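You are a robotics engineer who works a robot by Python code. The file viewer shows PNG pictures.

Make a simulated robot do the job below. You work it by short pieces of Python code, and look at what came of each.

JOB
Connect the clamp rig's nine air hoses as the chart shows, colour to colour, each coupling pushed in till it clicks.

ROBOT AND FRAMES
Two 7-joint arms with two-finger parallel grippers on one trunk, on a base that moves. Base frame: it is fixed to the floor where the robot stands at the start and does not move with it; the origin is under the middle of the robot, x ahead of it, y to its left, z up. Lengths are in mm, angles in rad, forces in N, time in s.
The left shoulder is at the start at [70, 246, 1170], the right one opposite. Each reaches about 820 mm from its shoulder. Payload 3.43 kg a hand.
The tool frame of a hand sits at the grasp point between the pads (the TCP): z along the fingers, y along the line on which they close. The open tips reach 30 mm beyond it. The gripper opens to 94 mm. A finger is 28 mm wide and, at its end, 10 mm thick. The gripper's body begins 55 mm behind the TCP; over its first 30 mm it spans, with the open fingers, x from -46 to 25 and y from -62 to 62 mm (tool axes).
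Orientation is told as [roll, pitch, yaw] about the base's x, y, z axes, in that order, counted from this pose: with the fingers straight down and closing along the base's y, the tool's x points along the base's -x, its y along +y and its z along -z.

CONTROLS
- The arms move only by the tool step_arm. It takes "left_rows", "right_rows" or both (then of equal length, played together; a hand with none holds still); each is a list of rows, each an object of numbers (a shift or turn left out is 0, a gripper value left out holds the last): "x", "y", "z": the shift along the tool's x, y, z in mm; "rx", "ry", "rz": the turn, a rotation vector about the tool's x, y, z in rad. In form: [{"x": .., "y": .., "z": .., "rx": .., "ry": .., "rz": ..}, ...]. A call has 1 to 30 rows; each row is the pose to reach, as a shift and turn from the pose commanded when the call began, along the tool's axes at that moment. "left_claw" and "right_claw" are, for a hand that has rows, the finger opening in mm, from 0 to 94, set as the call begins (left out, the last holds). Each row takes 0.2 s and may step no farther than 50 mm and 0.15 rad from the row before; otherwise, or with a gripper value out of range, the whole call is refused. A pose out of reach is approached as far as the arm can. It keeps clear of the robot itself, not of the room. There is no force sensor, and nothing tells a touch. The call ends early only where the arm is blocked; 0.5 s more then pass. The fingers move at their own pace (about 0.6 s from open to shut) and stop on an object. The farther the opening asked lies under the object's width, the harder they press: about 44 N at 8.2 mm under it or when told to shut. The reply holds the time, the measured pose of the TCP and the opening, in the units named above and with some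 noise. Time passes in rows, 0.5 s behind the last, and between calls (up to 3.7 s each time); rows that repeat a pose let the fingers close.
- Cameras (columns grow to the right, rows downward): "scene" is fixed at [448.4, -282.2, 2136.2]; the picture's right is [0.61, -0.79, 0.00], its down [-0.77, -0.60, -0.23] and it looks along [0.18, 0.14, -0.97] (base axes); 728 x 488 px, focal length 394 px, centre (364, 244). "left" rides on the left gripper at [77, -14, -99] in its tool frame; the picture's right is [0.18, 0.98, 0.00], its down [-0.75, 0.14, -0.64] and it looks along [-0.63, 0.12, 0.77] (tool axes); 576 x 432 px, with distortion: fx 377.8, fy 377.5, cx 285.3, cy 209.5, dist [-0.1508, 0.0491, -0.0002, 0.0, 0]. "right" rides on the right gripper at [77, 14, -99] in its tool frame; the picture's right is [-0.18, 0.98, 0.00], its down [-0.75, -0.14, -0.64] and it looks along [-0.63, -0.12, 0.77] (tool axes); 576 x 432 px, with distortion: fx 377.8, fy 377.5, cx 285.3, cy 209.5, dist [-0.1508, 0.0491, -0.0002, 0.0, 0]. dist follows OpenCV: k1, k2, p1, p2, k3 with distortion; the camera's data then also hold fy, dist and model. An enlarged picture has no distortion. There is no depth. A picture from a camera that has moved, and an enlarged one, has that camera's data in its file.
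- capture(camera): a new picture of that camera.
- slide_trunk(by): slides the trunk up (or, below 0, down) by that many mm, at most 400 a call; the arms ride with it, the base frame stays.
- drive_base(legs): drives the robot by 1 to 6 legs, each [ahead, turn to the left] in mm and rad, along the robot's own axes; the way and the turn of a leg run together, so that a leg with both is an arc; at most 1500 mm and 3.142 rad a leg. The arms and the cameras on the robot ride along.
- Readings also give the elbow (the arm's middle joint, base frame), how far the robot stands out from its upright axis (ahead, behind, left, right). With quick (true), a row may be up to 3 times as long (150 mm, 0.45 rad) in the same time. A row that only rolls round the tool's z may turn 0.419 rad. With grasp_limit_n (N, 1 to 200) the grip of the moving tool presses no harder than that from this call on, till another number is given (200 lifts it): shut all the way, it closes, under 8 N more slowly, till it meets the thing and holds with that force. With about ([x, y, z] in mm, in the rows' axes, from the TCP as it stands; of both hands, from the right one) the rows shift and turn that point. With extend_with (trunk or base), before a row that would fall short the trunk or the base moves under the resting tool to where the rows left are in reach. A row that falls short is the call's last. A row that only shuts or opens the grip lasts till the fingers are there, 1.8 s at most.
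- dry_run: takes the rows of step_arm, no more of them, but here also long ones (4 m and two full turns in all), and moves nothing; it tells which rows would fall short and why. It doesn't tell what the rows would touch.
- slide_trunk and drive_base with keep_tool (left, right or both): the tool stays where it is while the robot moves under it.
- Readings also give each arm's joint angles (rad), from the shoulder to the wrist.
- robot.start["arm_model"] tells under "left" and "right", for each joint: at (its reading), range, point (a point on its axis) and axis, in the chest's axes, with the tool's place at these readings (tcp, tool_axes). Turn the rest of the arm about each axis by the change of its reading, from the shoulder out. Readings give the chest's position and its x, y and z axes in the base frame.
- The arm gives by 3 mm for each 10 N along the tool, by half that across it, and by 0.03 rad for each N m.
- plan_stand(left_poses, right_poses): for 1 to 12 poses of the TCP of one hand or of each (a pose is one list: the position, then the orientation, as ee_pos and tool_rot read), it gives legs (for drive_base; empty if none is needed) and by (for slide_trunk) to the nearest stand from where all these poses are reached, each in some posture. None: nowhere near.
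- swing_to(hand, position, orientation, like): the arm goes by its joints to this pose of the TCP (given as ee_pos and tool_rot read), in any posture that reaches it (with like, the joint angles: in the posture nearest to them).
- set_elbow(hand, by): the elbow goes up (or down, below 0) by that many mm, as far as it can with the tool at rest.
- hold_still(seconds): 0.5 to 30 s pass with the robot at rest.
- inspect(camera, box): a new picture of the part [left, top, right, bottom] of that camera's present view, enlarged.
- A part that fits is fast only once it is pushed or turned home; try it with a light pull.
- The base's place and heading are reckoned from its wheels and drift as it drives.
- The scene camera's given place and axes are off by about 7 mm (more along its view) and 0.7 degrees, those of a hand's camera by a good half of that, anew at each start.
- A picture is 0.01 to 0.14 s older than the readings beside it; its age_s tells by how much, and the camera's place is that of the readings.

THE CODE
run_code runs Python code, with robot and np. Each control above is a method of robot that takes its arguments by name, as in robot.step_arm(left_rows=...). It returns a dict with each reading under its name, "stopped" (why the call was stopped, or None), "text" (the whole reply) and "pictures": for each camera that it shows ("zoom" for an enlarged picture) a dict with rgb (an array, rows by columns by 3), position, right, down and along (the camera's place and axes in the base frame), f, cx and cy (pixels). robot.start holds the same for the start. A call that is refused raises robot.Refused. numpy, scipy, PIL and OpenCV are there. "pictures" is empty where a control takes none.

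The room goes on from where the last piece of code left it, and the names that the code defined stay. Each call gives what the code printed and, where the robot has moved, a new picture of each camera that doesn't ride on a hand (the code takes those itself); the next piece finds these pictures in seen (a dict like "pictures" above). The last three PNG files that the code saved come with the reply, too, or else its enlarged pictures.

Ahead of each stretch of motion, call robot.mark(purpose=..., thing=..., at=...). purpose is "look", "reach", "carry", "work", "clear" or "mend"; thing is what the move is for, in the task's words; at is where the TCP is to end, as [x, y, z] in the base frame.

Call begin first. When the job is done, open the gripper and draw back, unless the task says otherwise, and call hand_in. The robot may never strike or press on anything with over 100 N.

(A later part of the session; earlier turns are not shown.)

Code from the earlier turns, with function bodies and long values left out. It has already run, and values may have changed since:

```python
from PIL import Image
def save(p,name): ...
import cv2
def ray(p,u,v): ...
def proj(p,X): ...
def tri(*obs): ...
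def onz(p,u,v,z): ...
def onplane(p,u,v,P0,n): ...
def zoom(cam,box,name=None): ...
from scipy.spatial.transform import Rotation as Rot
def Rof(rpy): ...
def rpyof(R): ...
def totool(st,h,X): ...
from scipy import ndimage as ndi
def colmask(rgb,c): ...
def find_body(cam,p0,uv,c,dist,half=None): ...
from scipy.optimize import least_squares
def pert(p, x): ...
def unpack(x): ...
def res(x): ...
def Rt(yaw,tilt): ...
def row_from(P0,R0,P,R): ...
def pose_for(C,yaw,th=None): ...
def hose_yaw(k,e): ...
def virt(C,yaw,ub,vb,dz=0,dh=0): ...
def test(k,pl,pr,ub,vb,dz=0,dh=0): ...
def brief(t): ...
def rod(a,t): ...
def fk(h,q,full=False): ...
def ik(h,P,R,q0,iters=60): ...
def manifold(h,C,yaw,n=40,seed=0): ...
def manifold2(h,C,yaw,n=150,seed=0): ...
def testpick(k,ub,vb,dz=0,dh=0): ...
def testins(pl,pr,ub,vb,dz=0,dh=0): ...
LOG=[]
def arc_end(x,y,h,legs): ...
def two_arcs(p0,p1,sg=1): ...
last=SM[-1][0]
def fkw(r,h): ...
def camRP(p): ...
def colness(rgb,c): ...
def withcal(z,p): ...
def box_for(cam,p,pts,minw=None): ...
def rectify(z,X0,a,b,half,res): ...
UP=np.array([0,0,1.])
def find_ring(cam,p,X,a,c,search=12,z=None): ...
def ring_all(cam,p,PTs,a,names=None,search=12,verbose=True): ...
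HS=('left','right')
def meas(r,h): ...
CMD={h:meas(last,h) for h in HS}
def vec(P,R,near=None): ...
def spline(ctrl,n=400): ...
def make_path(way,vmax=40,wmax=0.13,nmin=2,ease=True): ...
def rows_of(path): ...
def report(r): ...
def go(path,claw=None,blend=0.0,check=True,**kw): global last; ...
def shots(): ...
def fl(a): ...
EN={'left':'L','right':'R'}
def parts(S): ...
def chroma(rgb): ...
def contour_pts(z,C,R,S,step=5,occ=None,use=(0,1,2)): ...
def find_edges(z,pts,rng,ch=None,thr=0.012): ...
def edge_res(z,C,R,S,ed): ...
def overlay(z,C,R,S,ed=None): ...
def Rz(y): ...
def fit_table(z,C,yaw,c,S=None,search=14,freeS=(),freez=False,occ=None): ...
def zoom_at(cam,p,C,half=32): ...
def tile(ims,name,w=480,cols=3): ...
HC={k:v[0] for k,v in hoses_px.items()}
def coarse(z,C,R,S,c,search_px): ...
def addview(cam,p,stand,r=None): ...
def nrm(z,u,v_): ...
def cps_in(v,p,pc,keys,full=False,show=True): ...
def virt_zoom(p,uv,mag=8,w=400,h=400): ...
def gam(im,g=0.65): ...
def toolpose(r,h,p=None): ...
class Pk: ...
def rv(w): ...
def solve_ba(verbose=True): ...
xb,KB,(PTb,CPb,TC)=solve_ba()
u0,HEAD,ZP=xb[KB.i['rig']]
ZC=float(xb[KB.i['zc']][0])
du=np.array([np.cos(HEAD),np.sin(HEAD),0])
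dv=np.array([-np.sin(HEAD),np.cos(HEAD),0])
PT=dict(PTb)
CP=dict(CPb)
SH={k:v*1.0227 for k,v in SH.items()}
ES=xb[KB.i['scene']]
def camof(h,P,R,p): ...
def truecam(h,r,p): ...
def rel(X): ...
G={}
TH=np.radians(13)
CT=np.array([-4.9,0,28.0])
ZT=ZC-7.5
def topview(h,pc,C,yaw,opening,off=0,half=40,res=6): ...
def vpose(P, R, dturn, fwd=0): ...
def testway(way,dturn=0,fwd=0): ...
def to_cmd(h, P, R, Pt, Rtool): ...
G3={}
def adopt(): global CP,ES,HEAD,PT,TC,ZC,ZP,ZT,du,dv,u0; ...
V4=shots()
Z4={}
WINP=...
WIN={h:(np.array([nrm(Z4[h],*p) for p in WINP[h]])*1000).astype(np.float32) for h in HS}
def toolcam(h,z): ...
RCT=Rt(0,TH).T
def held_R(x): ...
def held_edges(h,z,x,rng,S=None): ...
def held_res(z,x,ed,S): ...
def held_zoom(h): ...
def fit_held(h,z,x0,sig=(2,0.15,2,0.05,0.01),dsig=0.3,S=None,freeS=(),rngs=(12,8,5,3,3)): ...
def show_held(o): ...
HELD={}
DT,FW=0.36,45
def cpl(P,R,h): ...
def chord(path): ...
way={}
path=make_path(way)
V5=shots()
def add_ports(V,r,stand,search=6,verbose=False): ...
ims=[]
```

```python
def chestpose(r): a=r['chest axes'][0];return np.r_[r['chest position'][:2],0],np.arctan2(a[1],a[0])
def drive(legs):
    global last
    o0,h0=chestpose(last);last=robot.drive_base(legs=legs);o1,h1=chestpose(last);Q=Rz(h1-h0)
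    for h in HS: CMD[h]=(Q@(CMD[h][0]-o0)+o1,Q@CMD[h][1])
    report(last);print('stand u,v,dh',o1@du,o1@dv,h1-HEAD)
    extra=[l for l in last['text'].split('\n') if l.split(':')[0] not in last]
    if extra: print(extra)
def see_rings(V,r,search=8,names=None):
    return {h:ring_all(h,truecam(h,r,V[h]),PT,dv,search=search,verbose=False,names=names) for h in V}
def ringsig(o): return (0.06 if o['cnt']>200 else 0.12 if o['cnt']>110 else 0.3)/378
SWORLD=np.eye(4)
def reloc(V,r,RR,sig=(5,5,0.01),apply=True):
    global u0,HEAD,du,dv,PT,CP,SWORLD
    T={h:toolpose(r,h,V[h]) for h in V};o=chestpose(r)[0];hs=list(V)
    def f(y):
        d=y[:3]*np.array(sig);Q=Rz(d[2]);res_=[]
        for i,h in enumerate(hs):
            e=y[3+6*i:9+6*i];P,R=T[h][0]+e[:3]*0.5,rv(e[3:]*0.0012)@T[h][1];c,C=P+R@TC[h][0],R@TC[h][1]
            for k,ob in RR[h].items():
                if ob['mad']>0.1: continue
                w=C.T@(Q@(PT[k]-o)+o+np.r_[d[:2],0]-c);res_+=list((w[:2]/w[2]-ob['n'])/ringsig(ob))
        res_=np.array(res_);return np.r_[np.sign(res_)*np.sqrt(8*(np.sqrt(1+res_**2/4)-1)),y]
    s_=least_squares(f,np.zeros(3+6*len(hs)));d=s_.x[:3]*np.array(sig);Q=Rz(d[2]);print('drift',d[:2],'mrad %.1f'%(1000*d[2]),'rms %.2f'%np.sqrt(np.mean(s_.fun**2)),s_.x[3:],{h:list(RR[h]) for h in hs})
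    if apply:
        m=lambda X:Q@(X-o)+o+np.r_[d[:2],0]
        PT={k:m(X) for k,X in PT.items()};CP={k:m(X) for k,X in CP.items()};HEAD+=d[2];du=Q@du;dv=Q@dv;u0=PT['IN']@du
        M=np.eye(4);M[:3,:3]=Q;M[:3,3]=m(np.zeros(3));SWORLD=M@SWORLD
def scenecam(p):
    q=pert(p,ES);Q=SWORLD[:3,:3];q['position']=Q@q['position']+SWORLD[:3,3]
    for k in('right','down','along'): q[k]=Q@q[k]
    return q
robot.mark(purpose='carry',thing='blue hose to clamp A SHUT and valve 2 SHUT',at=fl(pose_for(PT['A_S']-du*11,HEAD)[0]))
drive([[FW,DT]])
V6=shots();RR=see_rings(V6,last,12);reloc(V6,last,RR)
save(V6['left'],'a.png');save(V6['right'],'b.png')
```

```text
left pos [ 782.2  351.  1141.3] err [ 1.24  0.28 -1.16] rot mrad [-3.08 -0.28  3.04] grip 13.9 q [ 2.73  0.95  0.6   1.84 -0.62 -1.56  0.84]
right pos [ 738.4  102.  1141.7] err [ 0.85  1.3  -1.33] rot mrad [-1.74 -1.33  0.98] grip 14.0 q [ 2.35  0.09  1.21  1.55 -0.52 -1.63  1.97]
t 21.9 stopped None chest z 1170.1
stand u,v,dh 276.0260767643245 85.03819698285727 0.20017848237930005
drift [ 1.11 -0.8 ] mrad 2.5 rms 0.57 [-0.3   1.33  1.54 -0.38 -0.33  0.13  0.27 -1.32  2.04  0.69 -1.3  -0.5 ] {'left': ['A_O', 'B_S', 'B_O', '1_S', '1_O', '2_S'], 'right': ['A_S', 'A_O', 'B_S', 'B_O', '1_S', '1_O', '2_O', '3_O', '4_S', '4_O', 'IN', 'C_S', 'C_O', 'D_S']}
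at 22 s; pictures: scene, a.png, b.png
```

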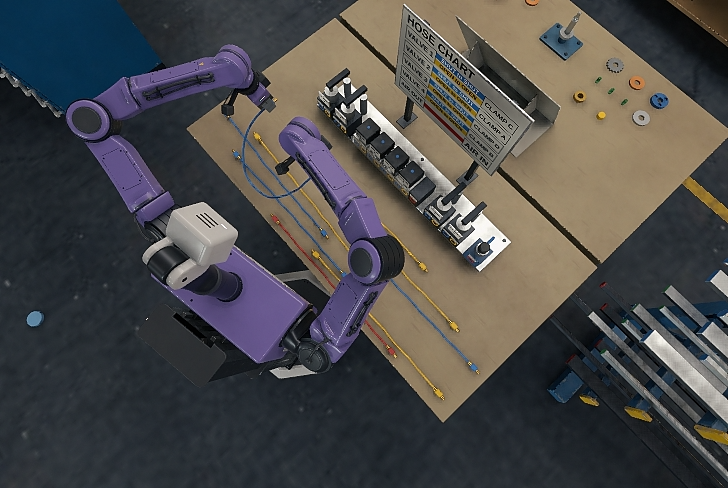

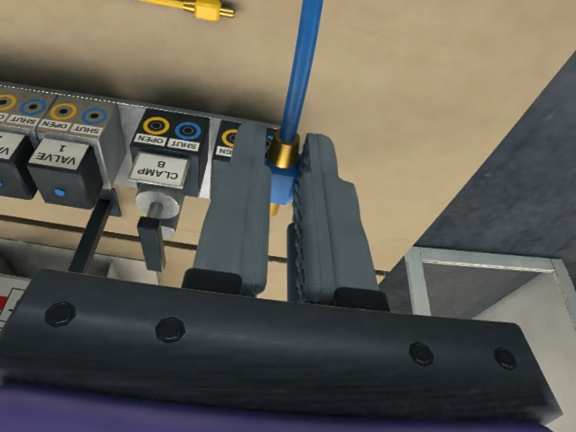

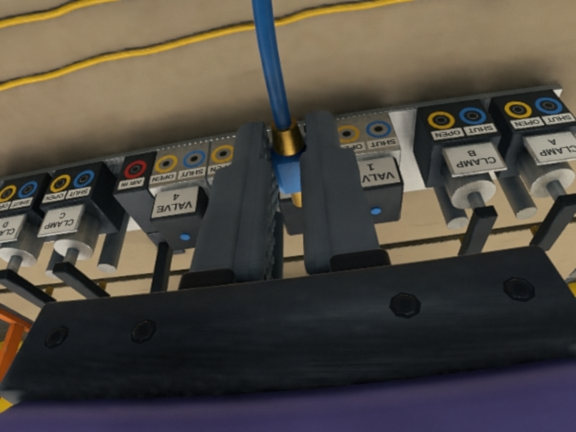

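```python
def tip_pose(h,X,yaw=None):
    R=Rt(HEAD if yaw is None else yaw,TH);return X-R@HELD[h]['tip'],R
for h in HS:
    x0=HELD[h]['x'].copy();x0[3:]=0
    HELD[h]=fit_held(h,held_zoom(h),x0,sig=(2,0.1,2,0.006,0.005));print(h,HELD[h]['x'][:3],np.degrees(HELD[h]['x'][3:]),HELD[h]['tip'])
def pnp(h,r,p,RRh,sp=0.8,sr=0.0013):
    P0,R0_=toolpose(r,h,p);obs={k:o for k,o in RRh.items() if o['mad']<0.1}
    def f(y):
        P,R=P0+y[:3]*sp,rv(y[3:]*sr)@R0_;c,C=P+R@TC[h][0],R@TC[h][1];res_=[]
        for k,ob in obs.items():
            w=C.T@(PT[k]-c);res_+=list((w[:2]/w[2]-ob['n'])/np.hypot(ringsig(ob),0.04/w[2]))
        res_=np.array(res_);return np.r_[np.sign(res_)*np.sqrt(8*(np.sqrt(1+res_**2/4)-1)),y]
    s_=least_squares(f,np.zeros(6));y=s_.x;cov=np.linalg.inv(s_.jac.T@s_.jac)
    return P0+y[:3]*sp,rv(y[3:]*sr)@R0_,dict(y=y,res=s_.fun[:-6],sd=np.sqrt(np.diag(cov))[:3]*sp,ports={k:o['cnt'] for k,o in obs.items()})
def uvz(X): return np.array([X@du,X@dv,X[2]])
def locate(tg,search=4,show=True,refit=True):
    """tip of each held coupling relative to its port, from fresh pictures"""
    global VV,LOC
    VV=shots();ims=[];LOC={}
    for h in tg:
        near=[k for k in PT if abs((PT[k]-PT[tg[h]])@dv)<200]
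        RRh=ring_all(h,truecam(h,last,VV[h]),PT,dv,search=search,verbose=False,names=near)
        P,R,inf=pnp(h,last,VV[h],RRh);z=held_zoom(h)
        o=fit_held(h,z,HELD[h]['x'],sig=(2,0.1,2,0.02,0.005),rngs=(8,5,3,3)) if refit else dict(HELD[h],z=z,ed=[])
        tip=P+R@o['tip'];e=uvz(tip-PT[tg[h]]);ax=uvz(R@held_R(o['x'])[:,0])
        print(h,tg[h],'tip-port u,v,z',e,'axis mrad',1000*ax[1:],'slip',RCT.T@(o['x'][:3]-HELD[h]['x'][:3]),'pitch %.2f'%np.degrees(o['x'][3]-HELD[h]['x'][3]),'| tool-cmd',uvz(P-CMD[h][0]),'| y',inf['y'],'sd',inf['sd'],'res %.2f'%np.sqrt(np.mean(inf['res']**2)) if len(inf['res']) else 'NO RINGS',inf['ports'])
        LOC[h]=dict(P=P,R=R,e=e,o=o,RR=RRh,inf=inf)
        im=show_held(o);zw=camof(h,P,R,z);t=np.linspace(0,2*np.pi,60)
        for rad in(4.6,13.4,9.4):
            q=proj(zw,PT[tg[h]]+rad*(np.outer(np.cos(t),dv)+np.outer(np.sin(t),UP)));cv2.polylines(im,[np.round((q-.5)*8).astype(np.int32)],True,(0,255,0),1,cv2.LINE_AA,3)
        ims+=[im,VV[h]['rgb']]
    if show: tile(ims,'a.png',w=576,cols=2)
TG={'left':'A_S','right':'2_S'}
way={h:[tip_pose(h,PT[TG[h]]-du*70+UP*70),tip_pose(h,PT[TG[h]]-du*30+UP*5),tip_pose(h,PT[TG[h]]-du*7)] for h in HS}
path=make_path(way,vmax=35);print(len(path['left']))
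robot.mark(purpose='carry',thing='blue hose to clamp A SHUT and valve 2 SHUT',at=fl(way['left'][-1][0]))
go(path)
locate(TG)
```

```text
left [-6.09  0.08 28.18] [0.25 0.25] [-29.68   0.19  33.51]
right [-6.48 -0.14 29.43] [ 0.13 -0.11] [-30.05  -0.18  34.82]
10
left pos [919.5 332.5 939.9] err [-0.44 -0.76 -2.74] rot mrad [-4.75  0.37  4.42] grip 13.9 q [ 2.    0.61  0.72  1.31 -0.8  -1.07  0.55]
right pos [876.2  85.9 943.6] err [ 0.95  1.9  -0.24] rot mrad [ 0.32 -0.27  1.14] grip 14.0 q [ 1.84 -0.05  1.01  1.11 -0.9  -1.34  1.65]
t 24.5 stopped None chest z 1170.6
left A_S tip-port u,v,z [-6.17 -0.12 -0.85] axis mrad [ 7.62 17.31] slip [-0.06 -0.    0.08] pitch 0.75 | tool-cmd [ 0.89 -0.11 -1.25] | y [ 1.62  0.64  0.99 -0.14 -0.11  0.17] sd [0.18 0.09 0.14] res 0.25 {'A_S': 61, 'A_O': 166, 'B_S': 240, 'B_O': 154}
right 2_S tip-port u,v,z [-5.26  1.92  1.16] axis mrad [ 0.97 22.56] slip [-0.09  0.04 -0.04] pitch 1.16 | tool-cmd [1.84 1.77 0.71] | y [ 1.51 -0.81  0.87  0.46 -0.22 -0.14] sd [0.08 0.06 0.08] res 0.42 {'1_S': 240, '1_O': 142, '2_S': 54, '3_S': 240, '3_O': 240, '4_S': 240}
at 24 s; pictures: scene, a.png
```

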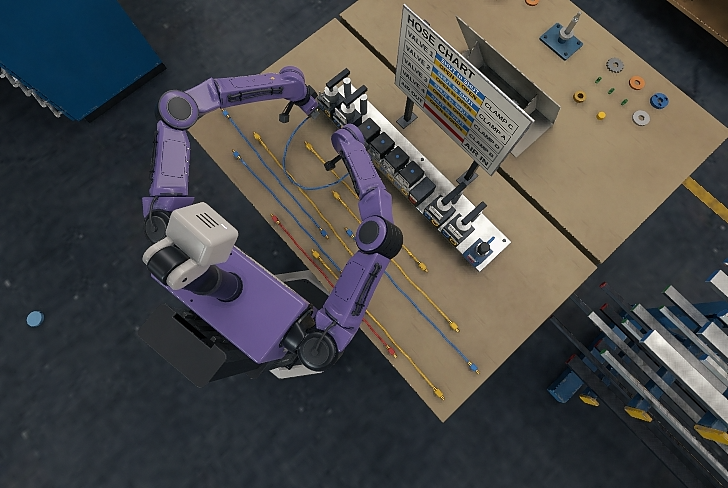

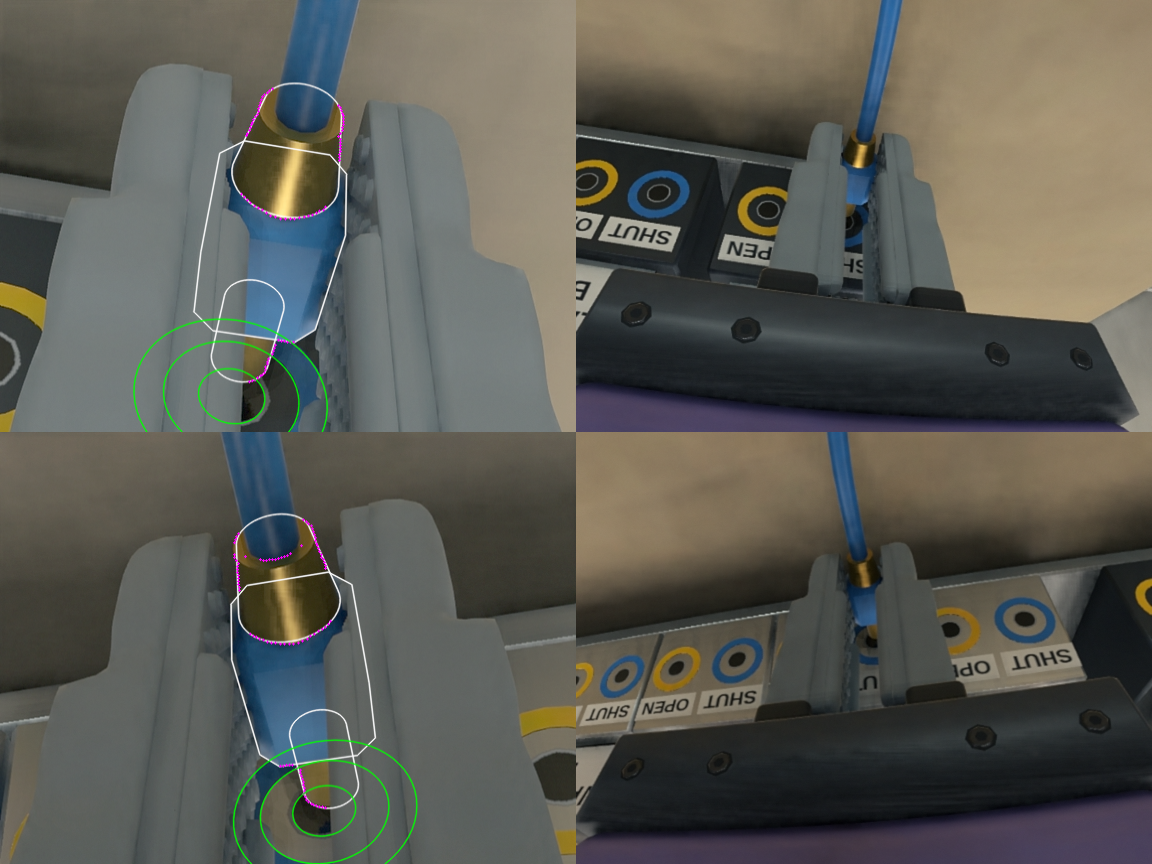

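```python
_he=held_edges
def held_edges(h,z,x,rng,S=None): return [e for e in _he(h,z,x,rng,S) if e[0]!=4]
Ss=[]
for h in HS:
    x0=HELD[h]['x'].copy();x0[3:]=0
    for z in (toolcam(h,Z4[h]),LOC[h]['o']['z']):
        o=fit_held(h,z,x0,sig=(2,0.1,2,0.001,0.003),dsig=0.1,freeS=('Lf','r2','r1','Ln','rn'));print(h,o['x'][:3],o['tip'],{k:round(float(o['S'][k]),2) for k in('Lf','r2','r1','Ln','rn')},o['info']);Ss.append(o['S'])
for key in(('left',(4,'L')),('right',(4,'R'))):
    o=G3[key];o=fit_table(o['z'],o['C'],o['yaw'],'b',search=2,freeS=tuple(SH));print({k:round(float(v),2) for k,v in o['S'].items()},o['mad'],o['C'])
```

```text
left [-6.09 -0.1  28.21] [-29.55  -0.04  33.63] {'Lf': 10.16, 'r2': 4.57, 'r1': 6.01, 'Ln': 12.98, 'rn': 4.25} {0: (5, 0.3, 0.3), 1: (18, -0.0, 0.1), 2: (42, 0.1, 0.5), 3: (22, -0.0, 0.4)}
left [-6.17  0.01 28.13] [-29.79   0.04  33.58] {'Lf': 10.14, 'r2': 4.52, 'r1': 5.79, 'Ln': 13.15, 'rn': 4.08} {0: (4, 0.0, 0.0), 1: (17, 0.1, 0.7), 2: (38, -0.0, 0.2), 3: (22, -0.1, 0.4)}
right [-6.4  -0.08 29.49] [-30.06  -0.07  34.95] {'Lf': 10.27, 'r2': 4.38, 'r1': 5.98, 'Ln': 13.19, 'rn': 3.7} {0: (6, 0.2, 0.2), 1: (20, -0.1, 0.1), 2: (44, -0.1, 0.6), 3: (22, 0.1, 0.3)}
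right [-6.9  -0.09 29.17] [-30.41  -0.1   34.6 ] {'Lf': 10.61, 'r2': 4.7, 'r1': 5.22, 'Ln': 13.03, 'rn': 3.67} {0: (3, 1.6, 1.6), 1: (17, -0.1, 0.4), 2: (42, 0.0, 0.5), 3: (22, 0.1, 0.4)}
{'Lb': 22.19, 'Wb': 15.32, 'c': 2.81, 'rn': 3.88, 'Ln': 13.02, 'cn': 1.4, 'r1': 6.1, 'r2': 2.57, 'Lf': 12.67} 0.2190072889853525 [672.48 -31.08 885.7 ]
{'Lb': 22.44, 'Wb': 15.4, 'c': 2.88, 'rn': 3.87, 'Ln': 15.46, 'cn': 3.98, 'r1': 6.16, 'r2': 7.57, 'Lf': -2.86} 0.21238994660640742 [ 573.68 -592.85  885.42]
at 24 s; pictures: none, as the robot has not moved
```

```python
SH.update(Wb=15.35,c=2.85,Lb=22.3,r2=4.5,Lf=10.2,r1=6.0,Ln=13.05,rn=3.87)
for h in HS:
    x0=HELD[h]['x'].copy();x0[3:]=0
    HELD[h]=fit_held(h,toolcam(h,Z4[h]),x0,sig=(2,0.1,2,0.003,0.003),dsig=0.1);print(h,HELD[h]['x'][:3],np.degrees(HELD[h]['x'][3:]),HELD[h]['tip'])
locate(TG,show=False)
BASEP={}
def aim(h):
    # commanded position at which the tip would be at the port's mouth
    e=LOC[h]['e'];BASEP[h]=CMD[h][0]-(e[0]*du+e[1]*dv+e[2]*UP)
def feed(depths,**kw):
    return go({h:[(BASEP[h]+du*d,CMD[h][1]) for d in ds] for h,ds in depths.items()},**kw)
for h in HS: aim(h)
robot.mark(purpose='work',thing='push blue couplings into clamp A SHUT and valve 2 SHUT',at=fl(BASEP['left']+du*13))
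feed({h:[-3.5,-1,2,5,7] for h in HS})
locate(TG)
```

```text
left [-6.13  0.04 28.14] [0.09 0.27] [-29.72   0.16  33.55]
right [-6.42 -0.03 29.49] [-0.03  0.16] [-30.     0.04  34.94]
left A_S tip-port u,v,z [-5.86 -0.11 -1.18] axis mrad [8.17 8.46] slip [ 0.2   0.03 -0.07] pitch 0.41 | tool-cmd [ 0.89 -0.11 -1.25] | y [ 1.61  0.64  0.99 -0.13 -0.11  0.16] sd [0.18 0.09 0.14] res 0.25 {'A_S': 61, 'A_O': 166, 'B_S': 240, 'B_O': 154}
right 2_S tip-port u,v,z [-5.04  2.11  0.97] axis mrad [ 5.82 14.65] slip [0.16 0.   0.03] pitch 0.87 | tool-cmd [1.84 1.77 0.71] | y [ 1.5  -0.81  0.87  0.46 -0.22 -0.14] sd [0.08 0.06 0.08] res 0.43 {'1_S': 240, '1_O': 142, '2_S': 54, '3_S': 240, '3_O': 240, '4_S': 240}
left pos [929.9 331.3 941.5] err [-2.73  0.17 -2.32] rot mrad [-4.03  6.2   1.51] grip 13.9 q [ 1.96  0.57  0.74  1.23 -0.76 -1.1   0.52]
right pos [884.9  80.6 943. ] err [-1.83  0.77  0.13] rot mrad [ 2.58 -2.17  3.28] grip 14.0 q [ 1.82 -0.05  1.01  1.06 -0.9  -1.34  1.61]
t 25.9 stopped None chest z 1171.0
left A_S tip-port u,v,z [4.02 0.06 0.23] axis mrad [ 7.03 -1.45] slip [ 0.13  0.01 -0.08] pitch 0.16 | tool-cmd [-1.87  0.03 -0.7 ] | y [ 1.18  0.52  1.13 -0.22 -0.07  0.24] sd [0.21 0.12 0.18] res 0.10 {'A_O': 174, 'B_S': 240}
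right 2_S tip-port u,v,z [ 3.99  0.01 -0.56] axis mrad [ 3.77 -7.1 ] slip [-0.1  -0.03 -0.12] pitch -0.45 | tool-cmd [-0.95  1.78  0.8 ] | y [ 1.46  1.07  1.06  0.04 -0.12 -0.63] sd [0.07 0.06 0.07] res 0.28 {'1_S': 240, '1_O': 164, '3_S': 240, '3_O': 240, '4_S': 240}
at 26 s; pictures: scene, a.png
```

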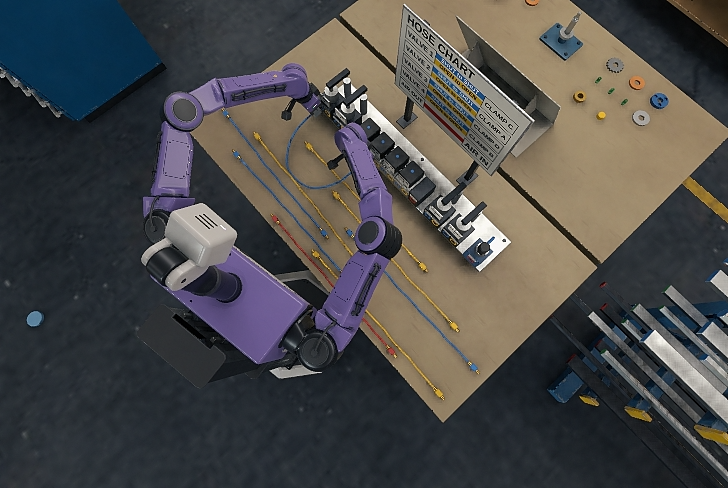

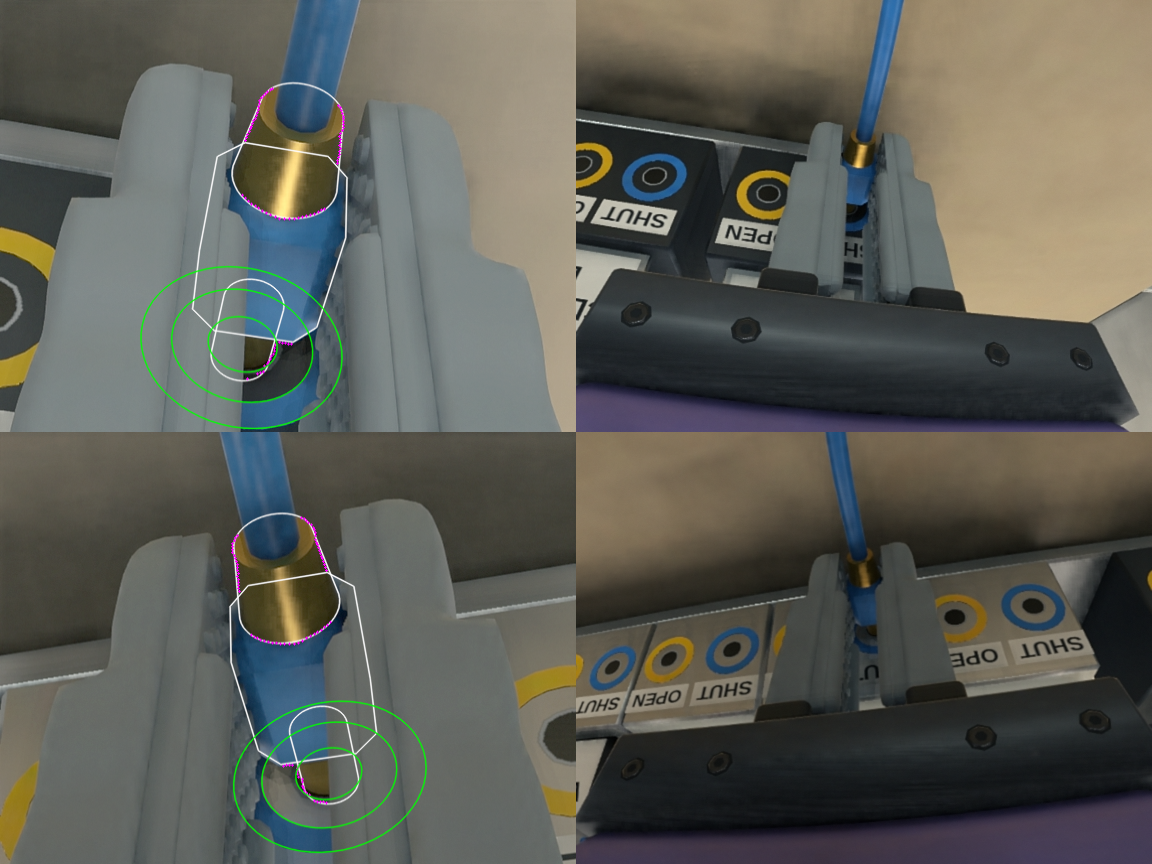

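```python
feed({h:[9,11,13] for h in HS})
locate(TG,refit=False)
```

```text
left pos [933.4 329.9 942.9] err [-5.14 -0.19 -0.92] rot mrad [-4.09  8.88 -0.37] grip 13.9 q [ 1.95  0.56  0.75  1.19 -0.74 -1.11  0.5 ]
right pos [888.5  80.8 943.1] err [-4.14  2.01  0.23] rot mrad [3.45 4.16 2.8 ] grip 14.0 q [ 1.81 -0.06  1.02  1.03 -0.89 -1.35  1.59]
t 27.0 stopped None chest z 1171.3
left A_S tip-port u,v,z [7.76 0.04 0.19] axis mrad [ 4.86 -6.78] slip [0. 0. 0.] pitch 0.00 | tool-cmd [-3.94  0.12 -0.66] | y [ 1.2   0.93  0.13 -0.12 -0.03  0.32] sd [0.2  0.12 0.18] res 0.14 {'A_O': 180, 'B_S': 240}
right 2_S tip-port u,v,z [ 7.25  0.11 -0.18] axis mrad [ 5.98 -4.25] slip [0. 0. 0.] pitch 0.00 | tool-cmd [-3.65  1.82  1.06] | y [ 1.06  0.14  1.1  -0.15 -0.07 -0.25] sd [0.07 0.06 0.06] res 0.25 {'1_S': 240, '1_O': 168, '2_O': 58, '3_S': 240, '3_O': 240, '4_S': 240}
at 27 s; pictures: scene, a.png
```

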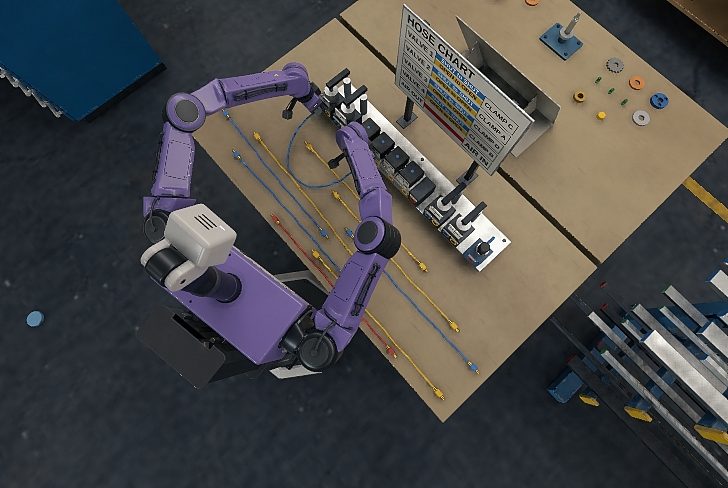

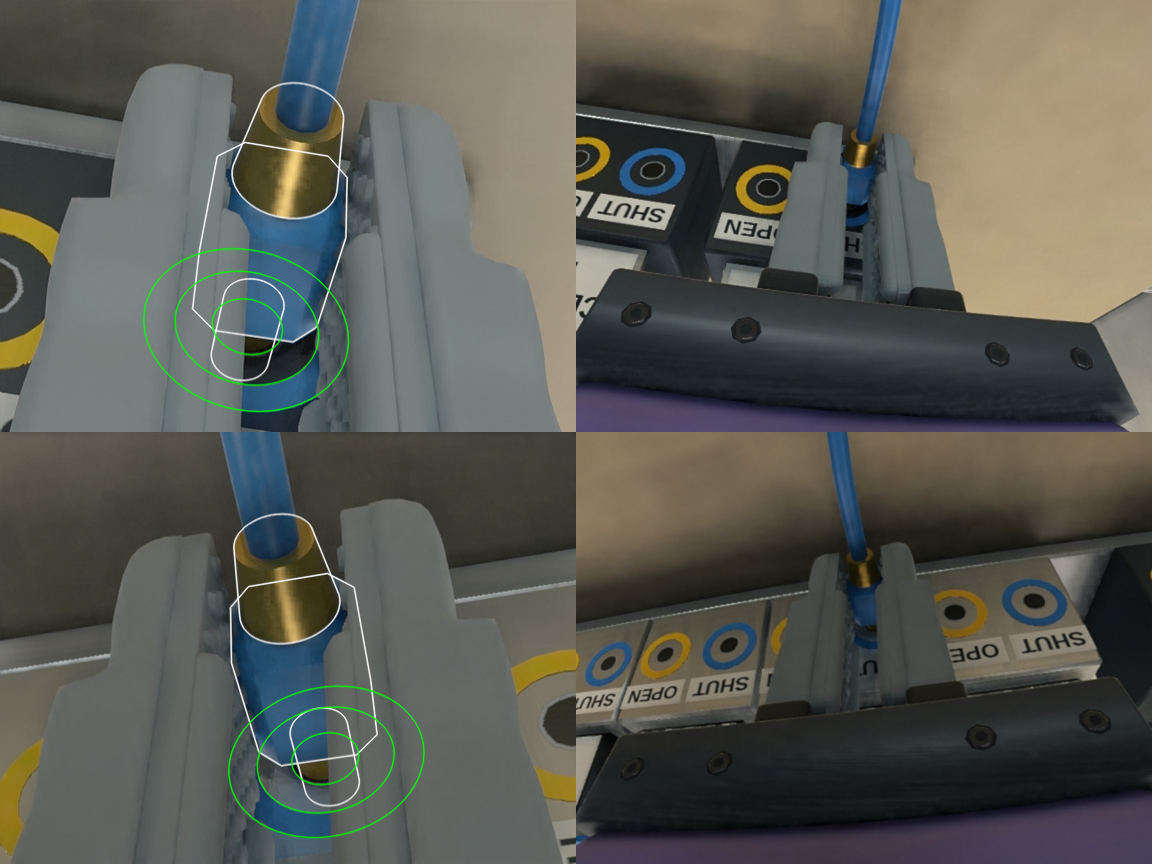

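```python
feed({h:[15,17] for h in HS})
locate(TG,refit=False)
```

```text
left pos [935.8 329.9 942.6] err [-6.67  0.51 -1.22] rot mrad [-3.33 13.13 -0.7 ] grip 13.9 q [ 1.94  0.55  0.75  1.17 -0.73 -1.12  0.5 ]
right pos [890.6  80.4 943.8] err [-5.98  2.31  0.93] rot mrad [2.76 7.87 2.67] grip 14.0 q [ 1.8  -0.07  1.02  1.   -0.87 -1.36  1.58]
t 27.8 stopped None chest z 1170.8
left A_S tip-port u,v,z [8.92 0.04 0.2 ] axis mrad [  4.56 -10.92] slip [0. 0. 0.] pitch 0.00 | tool-cmd [-6.67  0.13 -0.5 ] | y [ 0.46  0.31  0.3  -0.27  0.02  0.27] sd [0.2  0.12 0.18] res 0.20 {'A_O': 180, 'B_S': 240}
right 2_S tip-port u,v,z [ 9.04  0.12 -0.17] axis mrad [ 4.9 -9.1] slip [0. 0. 0.] pitch 0.00 | tool-cmd [-5.73  1.89  1.25] | y [ 1.26  0.15  0.11 -0.21 -0.02 -0.35] sd [0.07 0.06 0.06] res 0.33 {'1_S': 240, '1_O': 170, '2_O': 66, '3_S': 240, '3_O': 240, '4_S': 240}
at 28 s; pictures: scene, a.png
```

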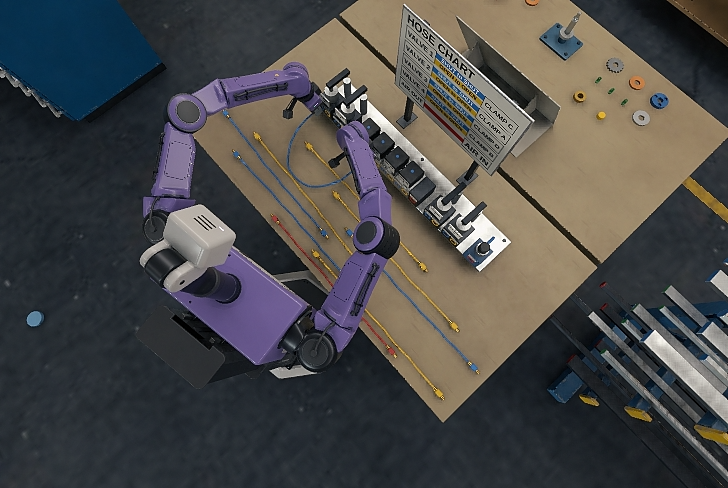

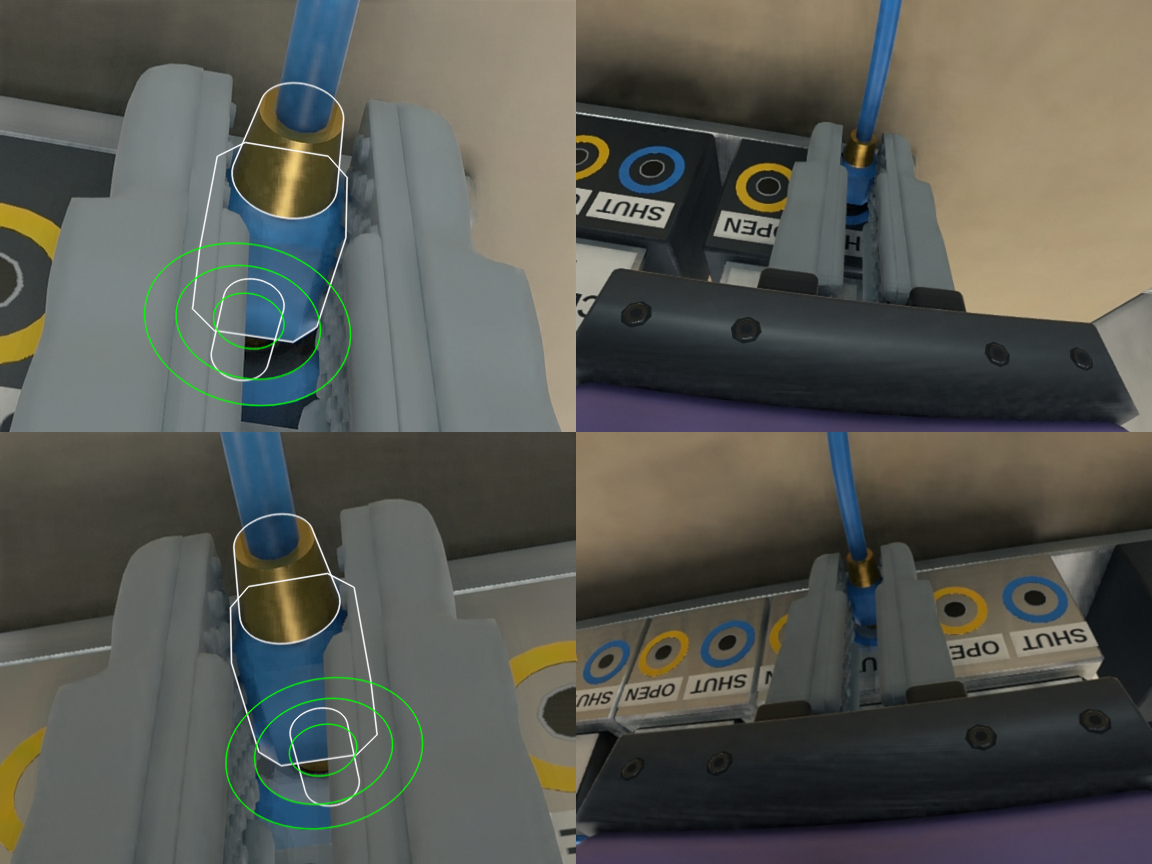

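```python
feed({h:[18,19] for h in HS})
locate(TG,refit=False)
for r,c in LOG[-5:]: print(r['chest position'],r['chest axes'][0],r['robot x, y, heading'],r['left_joint angles'],r['right_joint angles'])
```

```text
left pos [939.3 330.3 942.6] err [-5.14  1.26 -1.22] rot mrad [-3.29 13.11 -1.62] grip 13.9 q [ 1.92  0.55  0.78  1.15 -0.75 -1.14  0.5 ]
right pos [894.3  80.1 943.7] err [-4.25  2.36  0.83] rot mrad [2.59 5.41 4.4 ] grip 14.0 q [ 1.8  -0.07  1.02  0.99 -0.87 -1.36  1.57]
t 28.8 stopped None chest z 1170.7
left A_S tip-port u,v,z [12.97  0.05  0.14] axis mrad [  3.43 -11.07] slip [0. 0. 0.] pitch 0.00 | tool-cmd [-4.62  0.17 -0.56] | y [ 1.31 -0.57  0.79 -0.11 -0.07  0.18] sd [0.2  0.12 0.18] res 0.11 {'A_O': 186, 'B_S': 240}
right 2_S tip-port u,v,z [13.23  0.12 -0.16] axis mrad [ 5.74 -6.94] slip [0. 0. 0.] pitch 0.00 | tool-cmd [-3.6   1.86  1.18] | y [ 1.02 -0.04  0.14 -0.49  0.04 -0.63] sd [0.07 0.05 0.06] res 0.36 {'1_S': 240, '1_O': 178, '2_O': 86, '3_S': 240, '3_O': 240, '4_S': 240}
[286.1, 33.9, 1170.6] [0.9997, 0.023, -0.0002] [286.3, 31.9, 0.026] [1.997, 0.609, 0.719, 1.306, -0.803, -1.068, 0.548] [1.838, -0.051, 1.014, 1.11, -0.902, -1.342, 1.651]
[283.9, 35.2, 1171.0] [0.9997, 0.0233, 0.0013] [286.2, 31.9, 0.026] [1.963, 0.572, 0.738, 1.229, -0.761, -1.098, 0.518] [1.819, -0.054, 1.014, 1.063, -0.897, -1.344, 1.613]
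[283.2, 34.4, 1171.3] [0.9997, 0.0233, 0.0023] [286.2, 31.9, 0.026] [1.946, 0.557, 0.747, 1.192, -0.744, -1.112, 0.504] [1.808, -0.061, 1.016, 1.031, -0.885, -1.353, 1.593]
[282.1, 35.6, 1170.8] [0.9997, 0.0233, 0.0036] [286.1, 31.9, 0.026] [1.937, 0.546, 0.75, 1.171, -0.731, -1.122, 0.497] [1.798, -0.07, 1.018, 1.002, -0.873, -1.365, 1.576]
[284.0, 35.9, 1170.7] [0.9997, 0.0229, 0.0026] [286.3, 31.9, 0.026] [1.918, 0.548, 0.782, 1.154, -0.747, -1.141, 0.504] [1.796, -0.073, 1.018, 0.99, -0.873, -1.365, 1.567]
at 29 s; pictures: scene, a.png
```

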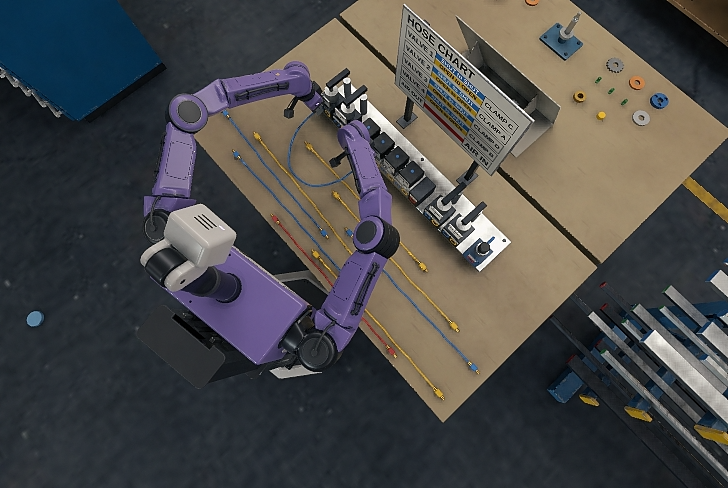

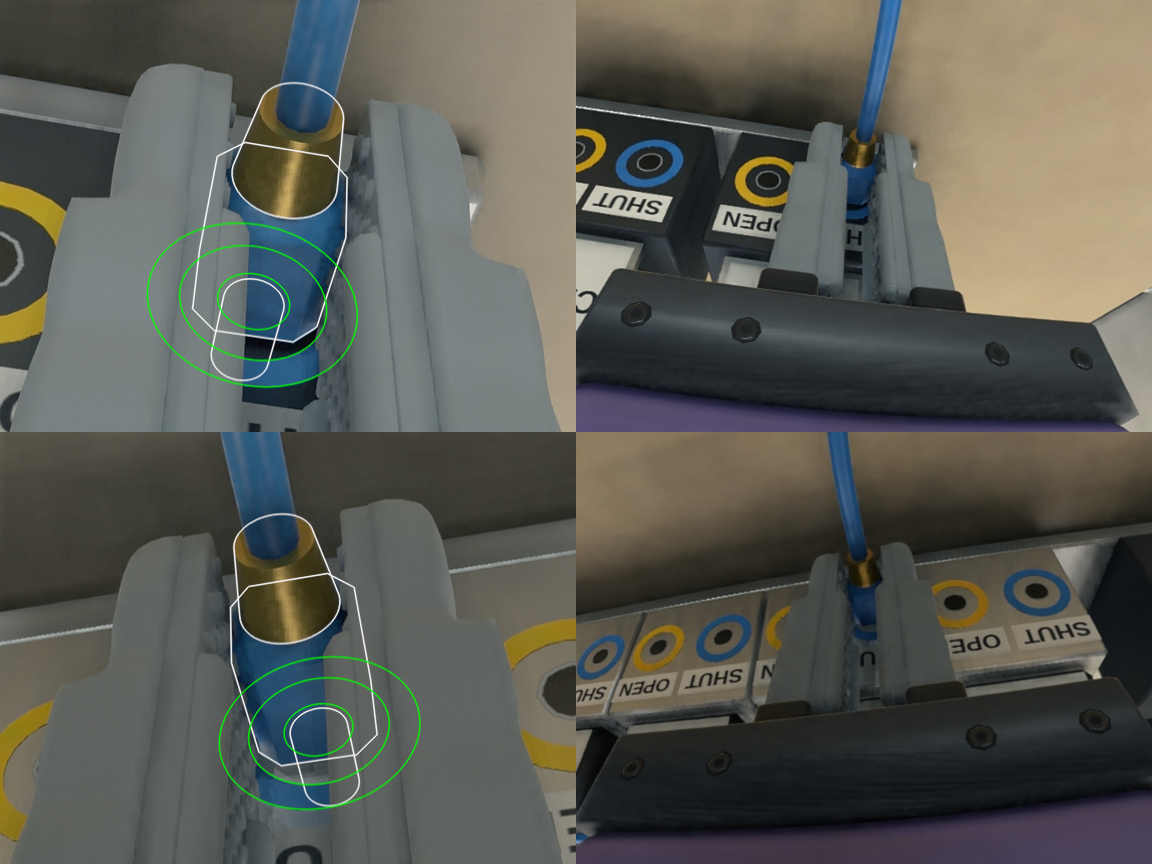

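```python
robot.mark(purpose='work',thing='light pull on the blue couplings',at=fl(BASEP['left']+du*9.5))
feed({h:[14,11,9.5] for h in HS})
locate(TG,refit=False)
print(last['chest position'],last['chest axes'][0])
```

```text
left pos [938.8 330.5 942.1] err [ 3.71 -0.2  -1.72] rot mrad [-8.63 -3.04 -1.02] grip 13.9 q [ 1.94  0.57  0.77  1.21 -0.78 -1.1   0.52]
right pos [893.8  79.9 943.2] err [4.6  0.5  0.33] rot mrad [  7.33 -10.11   5.38] grip 14.0 q [ 1.82 -0.06  1.    1.04 -0.9  -1.33  1.59]
t 29.8 stopped None chest z 1170.9
left A_S tip-port u,v,z [12.82  0.09  0.28] axis mrad [4.78 5.26] slip [0. 0. 0.] pitch 0.00 | tool-cmd [ 4.3   0.23 -1.01] | y [ 1.13 -0.06  0.55 -0.1  -0.05  0.2 ] sd [0.2  0.12 0.18] res 0.09 {'A_O': 188, 'B_S': 240}
right 2_S tip-port u,v,z [13.22  0.08 -0.11] axis mrad [6.76 8.17] slip [0. 0. 0.] pitch 0.00 | tool-cmd [5.48 1.59 0.67] | y [ 1.1   0.13  0.29 -0.28 -0.01 -0.23] sd [0.07 0.05 0.06] res 0.25 {'1_S': 240, '1_O': 178, '2_O': 86, '3_S': 240, '3_O': 240, '4_S': 240}
[287.5, 35.6, 1170.9] [0.9997, 0.0224, -0.0013]
at 30 s; pictures: scene, a.png
```

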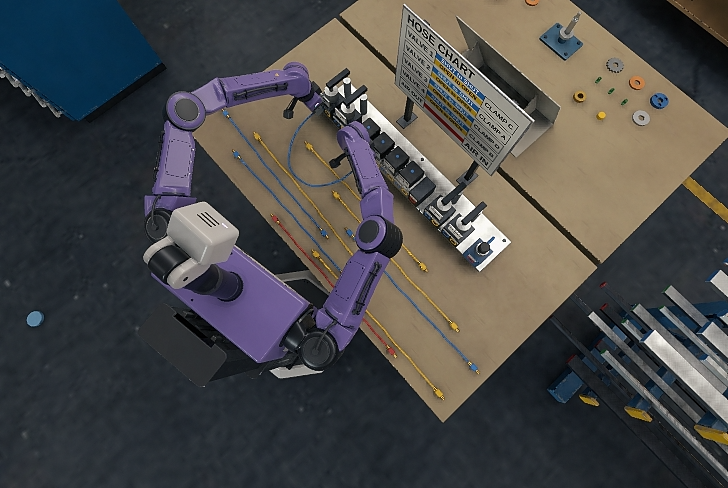

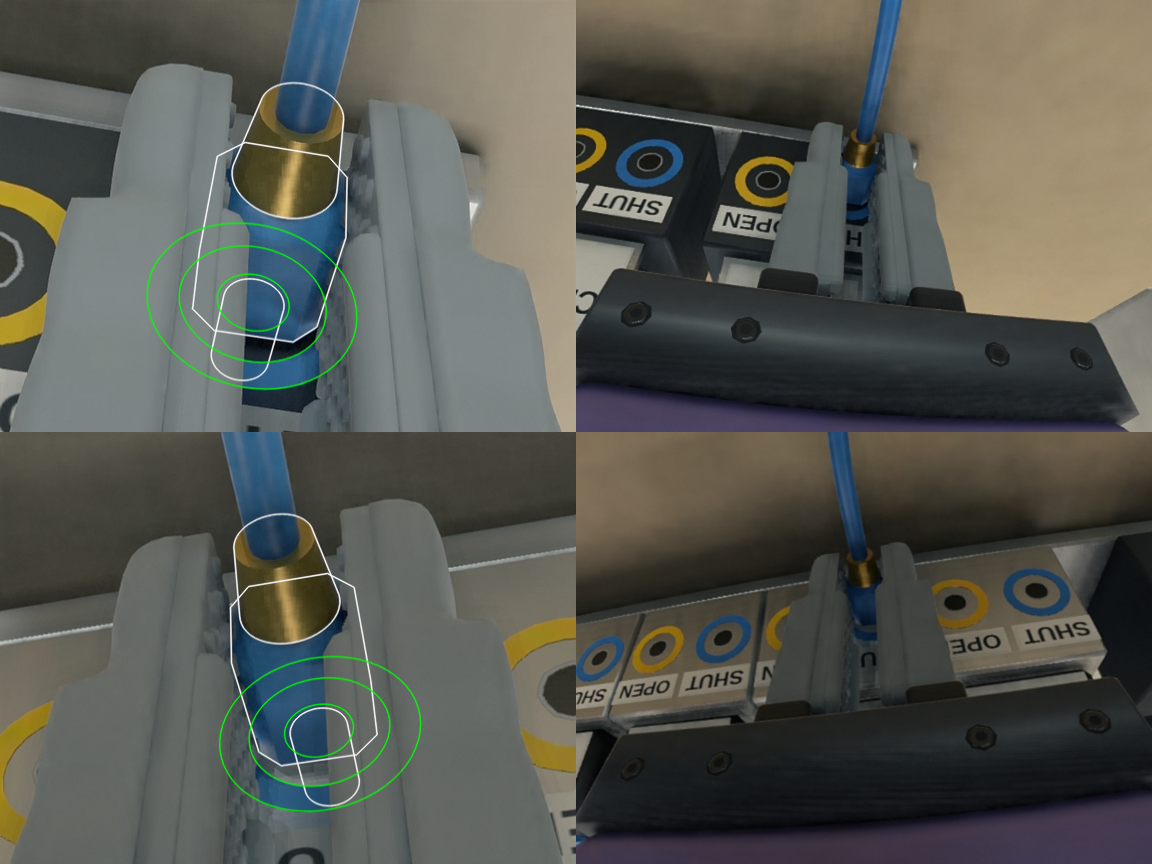

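```python
z=zoom('scene',[250,100,400,240],'a.png')
def plan_view(name,u=(480,920),v=(-540,780),res=1.2,z=None):
    # top view of the table from the scene camera, in tiles
    z=ZT+4 if z is None else z
    S=robot.capture(camera='scene')['pictures']['scene'];sc=scenecam(S);out=None
    U,Vv=np.meshgrid(np.arange(u[1],u[0],-1/res),np.arange(v[1],v[0],-1/res),indexing='ij');X=U[...,None]*du+Vv[...,None]*dv+z*UP
    q=proj(sc,X.reshape(-1,3)).reshape(*U.shape,2);out=np.zeros((*U.shape,3),np.uint8)
    lo=np.maximum(np.floor(q.reshape(-1,2).min(0)),0).astype(int);hi=np.minimum(q.reshape(-1,2).max(0),[728,488]).astype(int)
    for l in range(lo[0],hi[0],170):
        for t in range(lo[1],hi[1],112):
            l_,t_=min(l,728-182),min(t,488-122);m=(q[...,0]>l_+2)&(q[...,0]<l_+180)&(q[...,1]>t_+2)&(q[...,1]<t_+120)
            if not m.any(): continue
            zz=withcal(zoom('scene',[l_,t_,l_+182,t_+122]),sc);qq=proj(zz,X.reshape(-1,3)).reshape(*U.shape,2).astype(np.float32)-0.5
            out[m]=cv2.remap(zz['rgb'],qq[...,0],qq[...,1],cv2.INTER_LINEAR)[m]
    for vv in range(int(np.ceil(v[0]/100))*100,v[1],100): cv2.putText(out,str(vv),(int((v[1]-vv)*res)-10,out.shape[0]-4),0,0.4,(255,255,255),1);cv2.line(out,(int((v[1]-vv)*res),out.shape[0]-25),(int((v[1]-vv)*res),out.shape[0]-17),(255,255,255))
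    for uu in range(int(np.ceil(u[0]/100))*100,u[1],100): cv2.putText(out,'-'+str(uu),(0,int((u[1]-uu)*res)+4),0,0.4,(255,255,255),1)
    Image.fromarray(gam(out,0.85)).save(name);return out
plan_view('b.png');
```

```text
at 30 s; pictures: a.png, b.png
```

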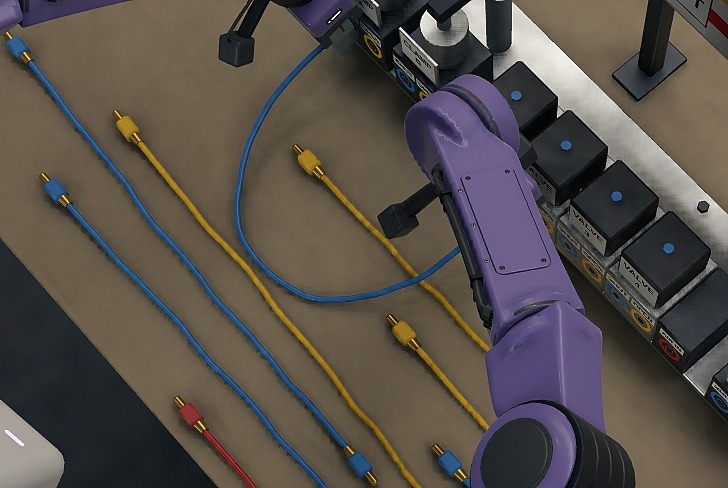

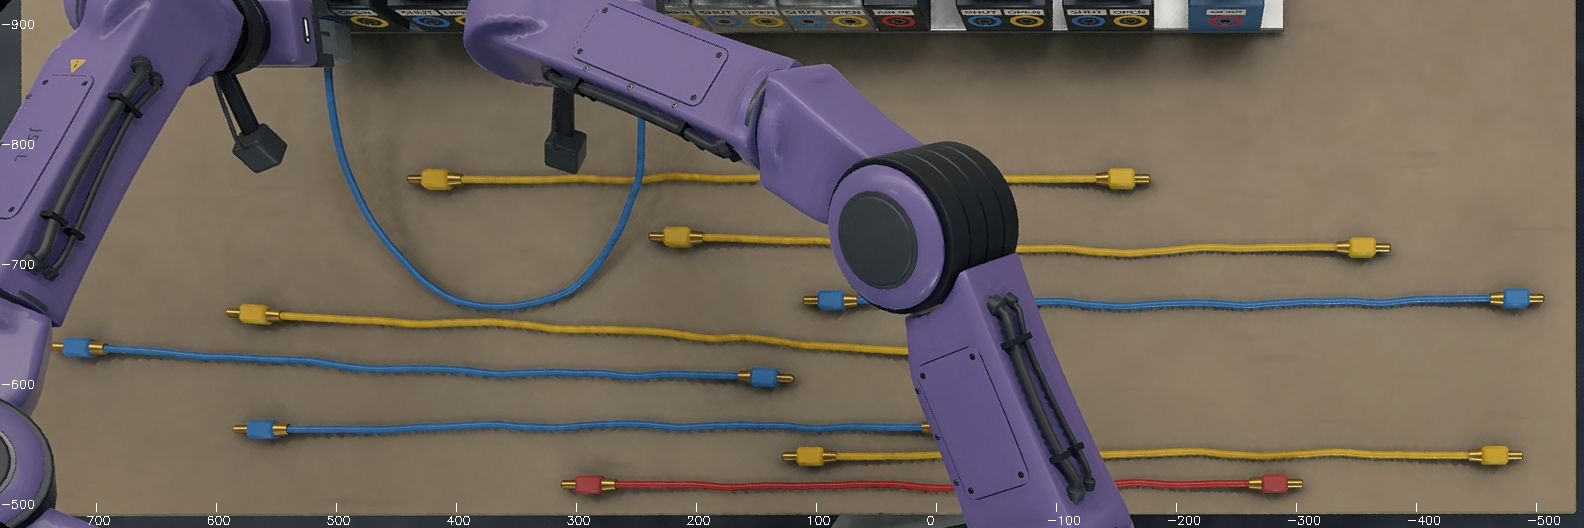

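```python
def release(what):
    path={}
    for h in HS:
        P,R=CMD[h];path[h]=[(P,R),(P,R)]+[(P+UP*a-du*b,R) for a,b in((6,1),(18,4),(36,10),(52,18))]
    robot.mark(purpose='clear',thing=what,at=fl(path['left'][-1][0]))
    go(path,claw={h:22 for h in HS},blend=0.3)
def hover_way(k,hz=55,hi=110):
    way={}
    for h in HS:
        key=(k,EN[h]);C=CP[key];y=hose_yaw(*key);P,R=CMD[h];C0=P+R@CT;y0=rpyof(R)[2]
        C1=C0-du*45;C1[2]=ZC+hi-10;C2=C.copy();C2[2]=ZC+hi
        way[h]=[pose_for(0.85*C1+0.15*C2,y0+0.12*(y-y0)),pose_for(0.1*C1+0.9*C2,y0+0.9*(y-y0)),pose_for(C+UP*hz,y)]
    return way
CN={'b':'blue','y':'yellow','r':'red'}
def hover(k,**kw):
    way=hover_way(k,**kw);path=make_path(way)
    robot.mark(purpose='reach',thing=CN[HC[k]]+' hose couplings',at=fl(pose_for(CP[(k,'L')],hose_yaw(k,'L'))[0]))
    go(path,blend=0.3)
def sight(k,opening=22,search=8):
    global G,VH
    VH=shots();G={};ims=[]
    for h in HS:
        key=(k,EN[h]);pc=truecam(h,last,VH[h]);z=zoom_at(h,pc,CP[key],30)
        o=fit_table(z,CP[key],hose_yaw(*key),HC[k],search=search);o2=fit_table(z,o['C'],o['yaw'],HC[k],search=2,freez=True)
        print(h,'C',uvz(o['C']),'moved',uvz(o['C']-CP[key]),'dyaw %.3f'%(o['yaw']-hose_yaw(*key)),'mad %.2f'%o['mad'],len(o['ed']),'| free dz %.2f mad %.2f'%(o2['C'][2]-ZC,o2['mad']))
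        dz=np.clip(o2['C'][2]-ZC,-2,2)*0.4;d=o['C']-z['position'];o['C']=o['C']+d*dz/d[2];G[h]=o
        ims+=[gam(overlay(z,o['C'],Rz(o['yaw']),SH,o['ed']),0.8),cv2.copyMakeBorder(topview(h,pc,o['C'],o['yaw'],opening),0,0,80,80,cv2.BORDER_CONSTANT),VH[h]['rgb']]
    tile(ims,'a.png',w=520,cols=3)
release('blue hose, now connected')
Vc=shots();save(Vc['left'],'b.png');save(Vc['right'],'c.png')
hover(3)
sight(3)
```

```text
left pos [918.1 333.7 993.6] err [ 0.74 -0.13 -2.22] rot mrad [-2.56  3.14 -0.63] grip 21.5 q [ 2.1   0.63  0.73  1.33 -0.74 -1.19  0.58]
right pos [872.1  84.7 993. ] err [ 0.63  2.17 -1.87] rot mrad [-1.92 -0.41  1.83] grip 21.7 q [ 1.94 -0.03  1.04  1.15 -0.81 -1.42  1.66]
t 31.9 stopped None chest z 1168.1
left pos [747.3  75.2 969.4] err [0.95 0.65 1.9 ] rot mrad [-3.61 -0.51  5.31] grip 21.5 q [ 2.44 -0.21  0.59  1.68 -0.26 -1.1   2.62]
right pos [ 644.1 -463.   965.4] err [ 0.64 -1.73 -2.1 ] rot mrad [2.11 1.42 1.89] grip 21.7 q [ 2.39  1.93  0.84  2.12 -1.1  -2.35  2.88]
t 36.3 stopped None chest z 1170.0
left C [720.1  216.46 886.32] moved [-2.07  2.15  0.  ] dyaw 0.000 mad 0.44 127 | free dz -0.40 mad 0.35
right C [ 711.33 -353.91  886.32] moved [-2.39 -0.53  0.  ] dyaw 0.000 mad 0.69 136 | free dz -1.50 mad 0.49
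at 36 s; pictures: scene, b.png, c.png, a.png
```

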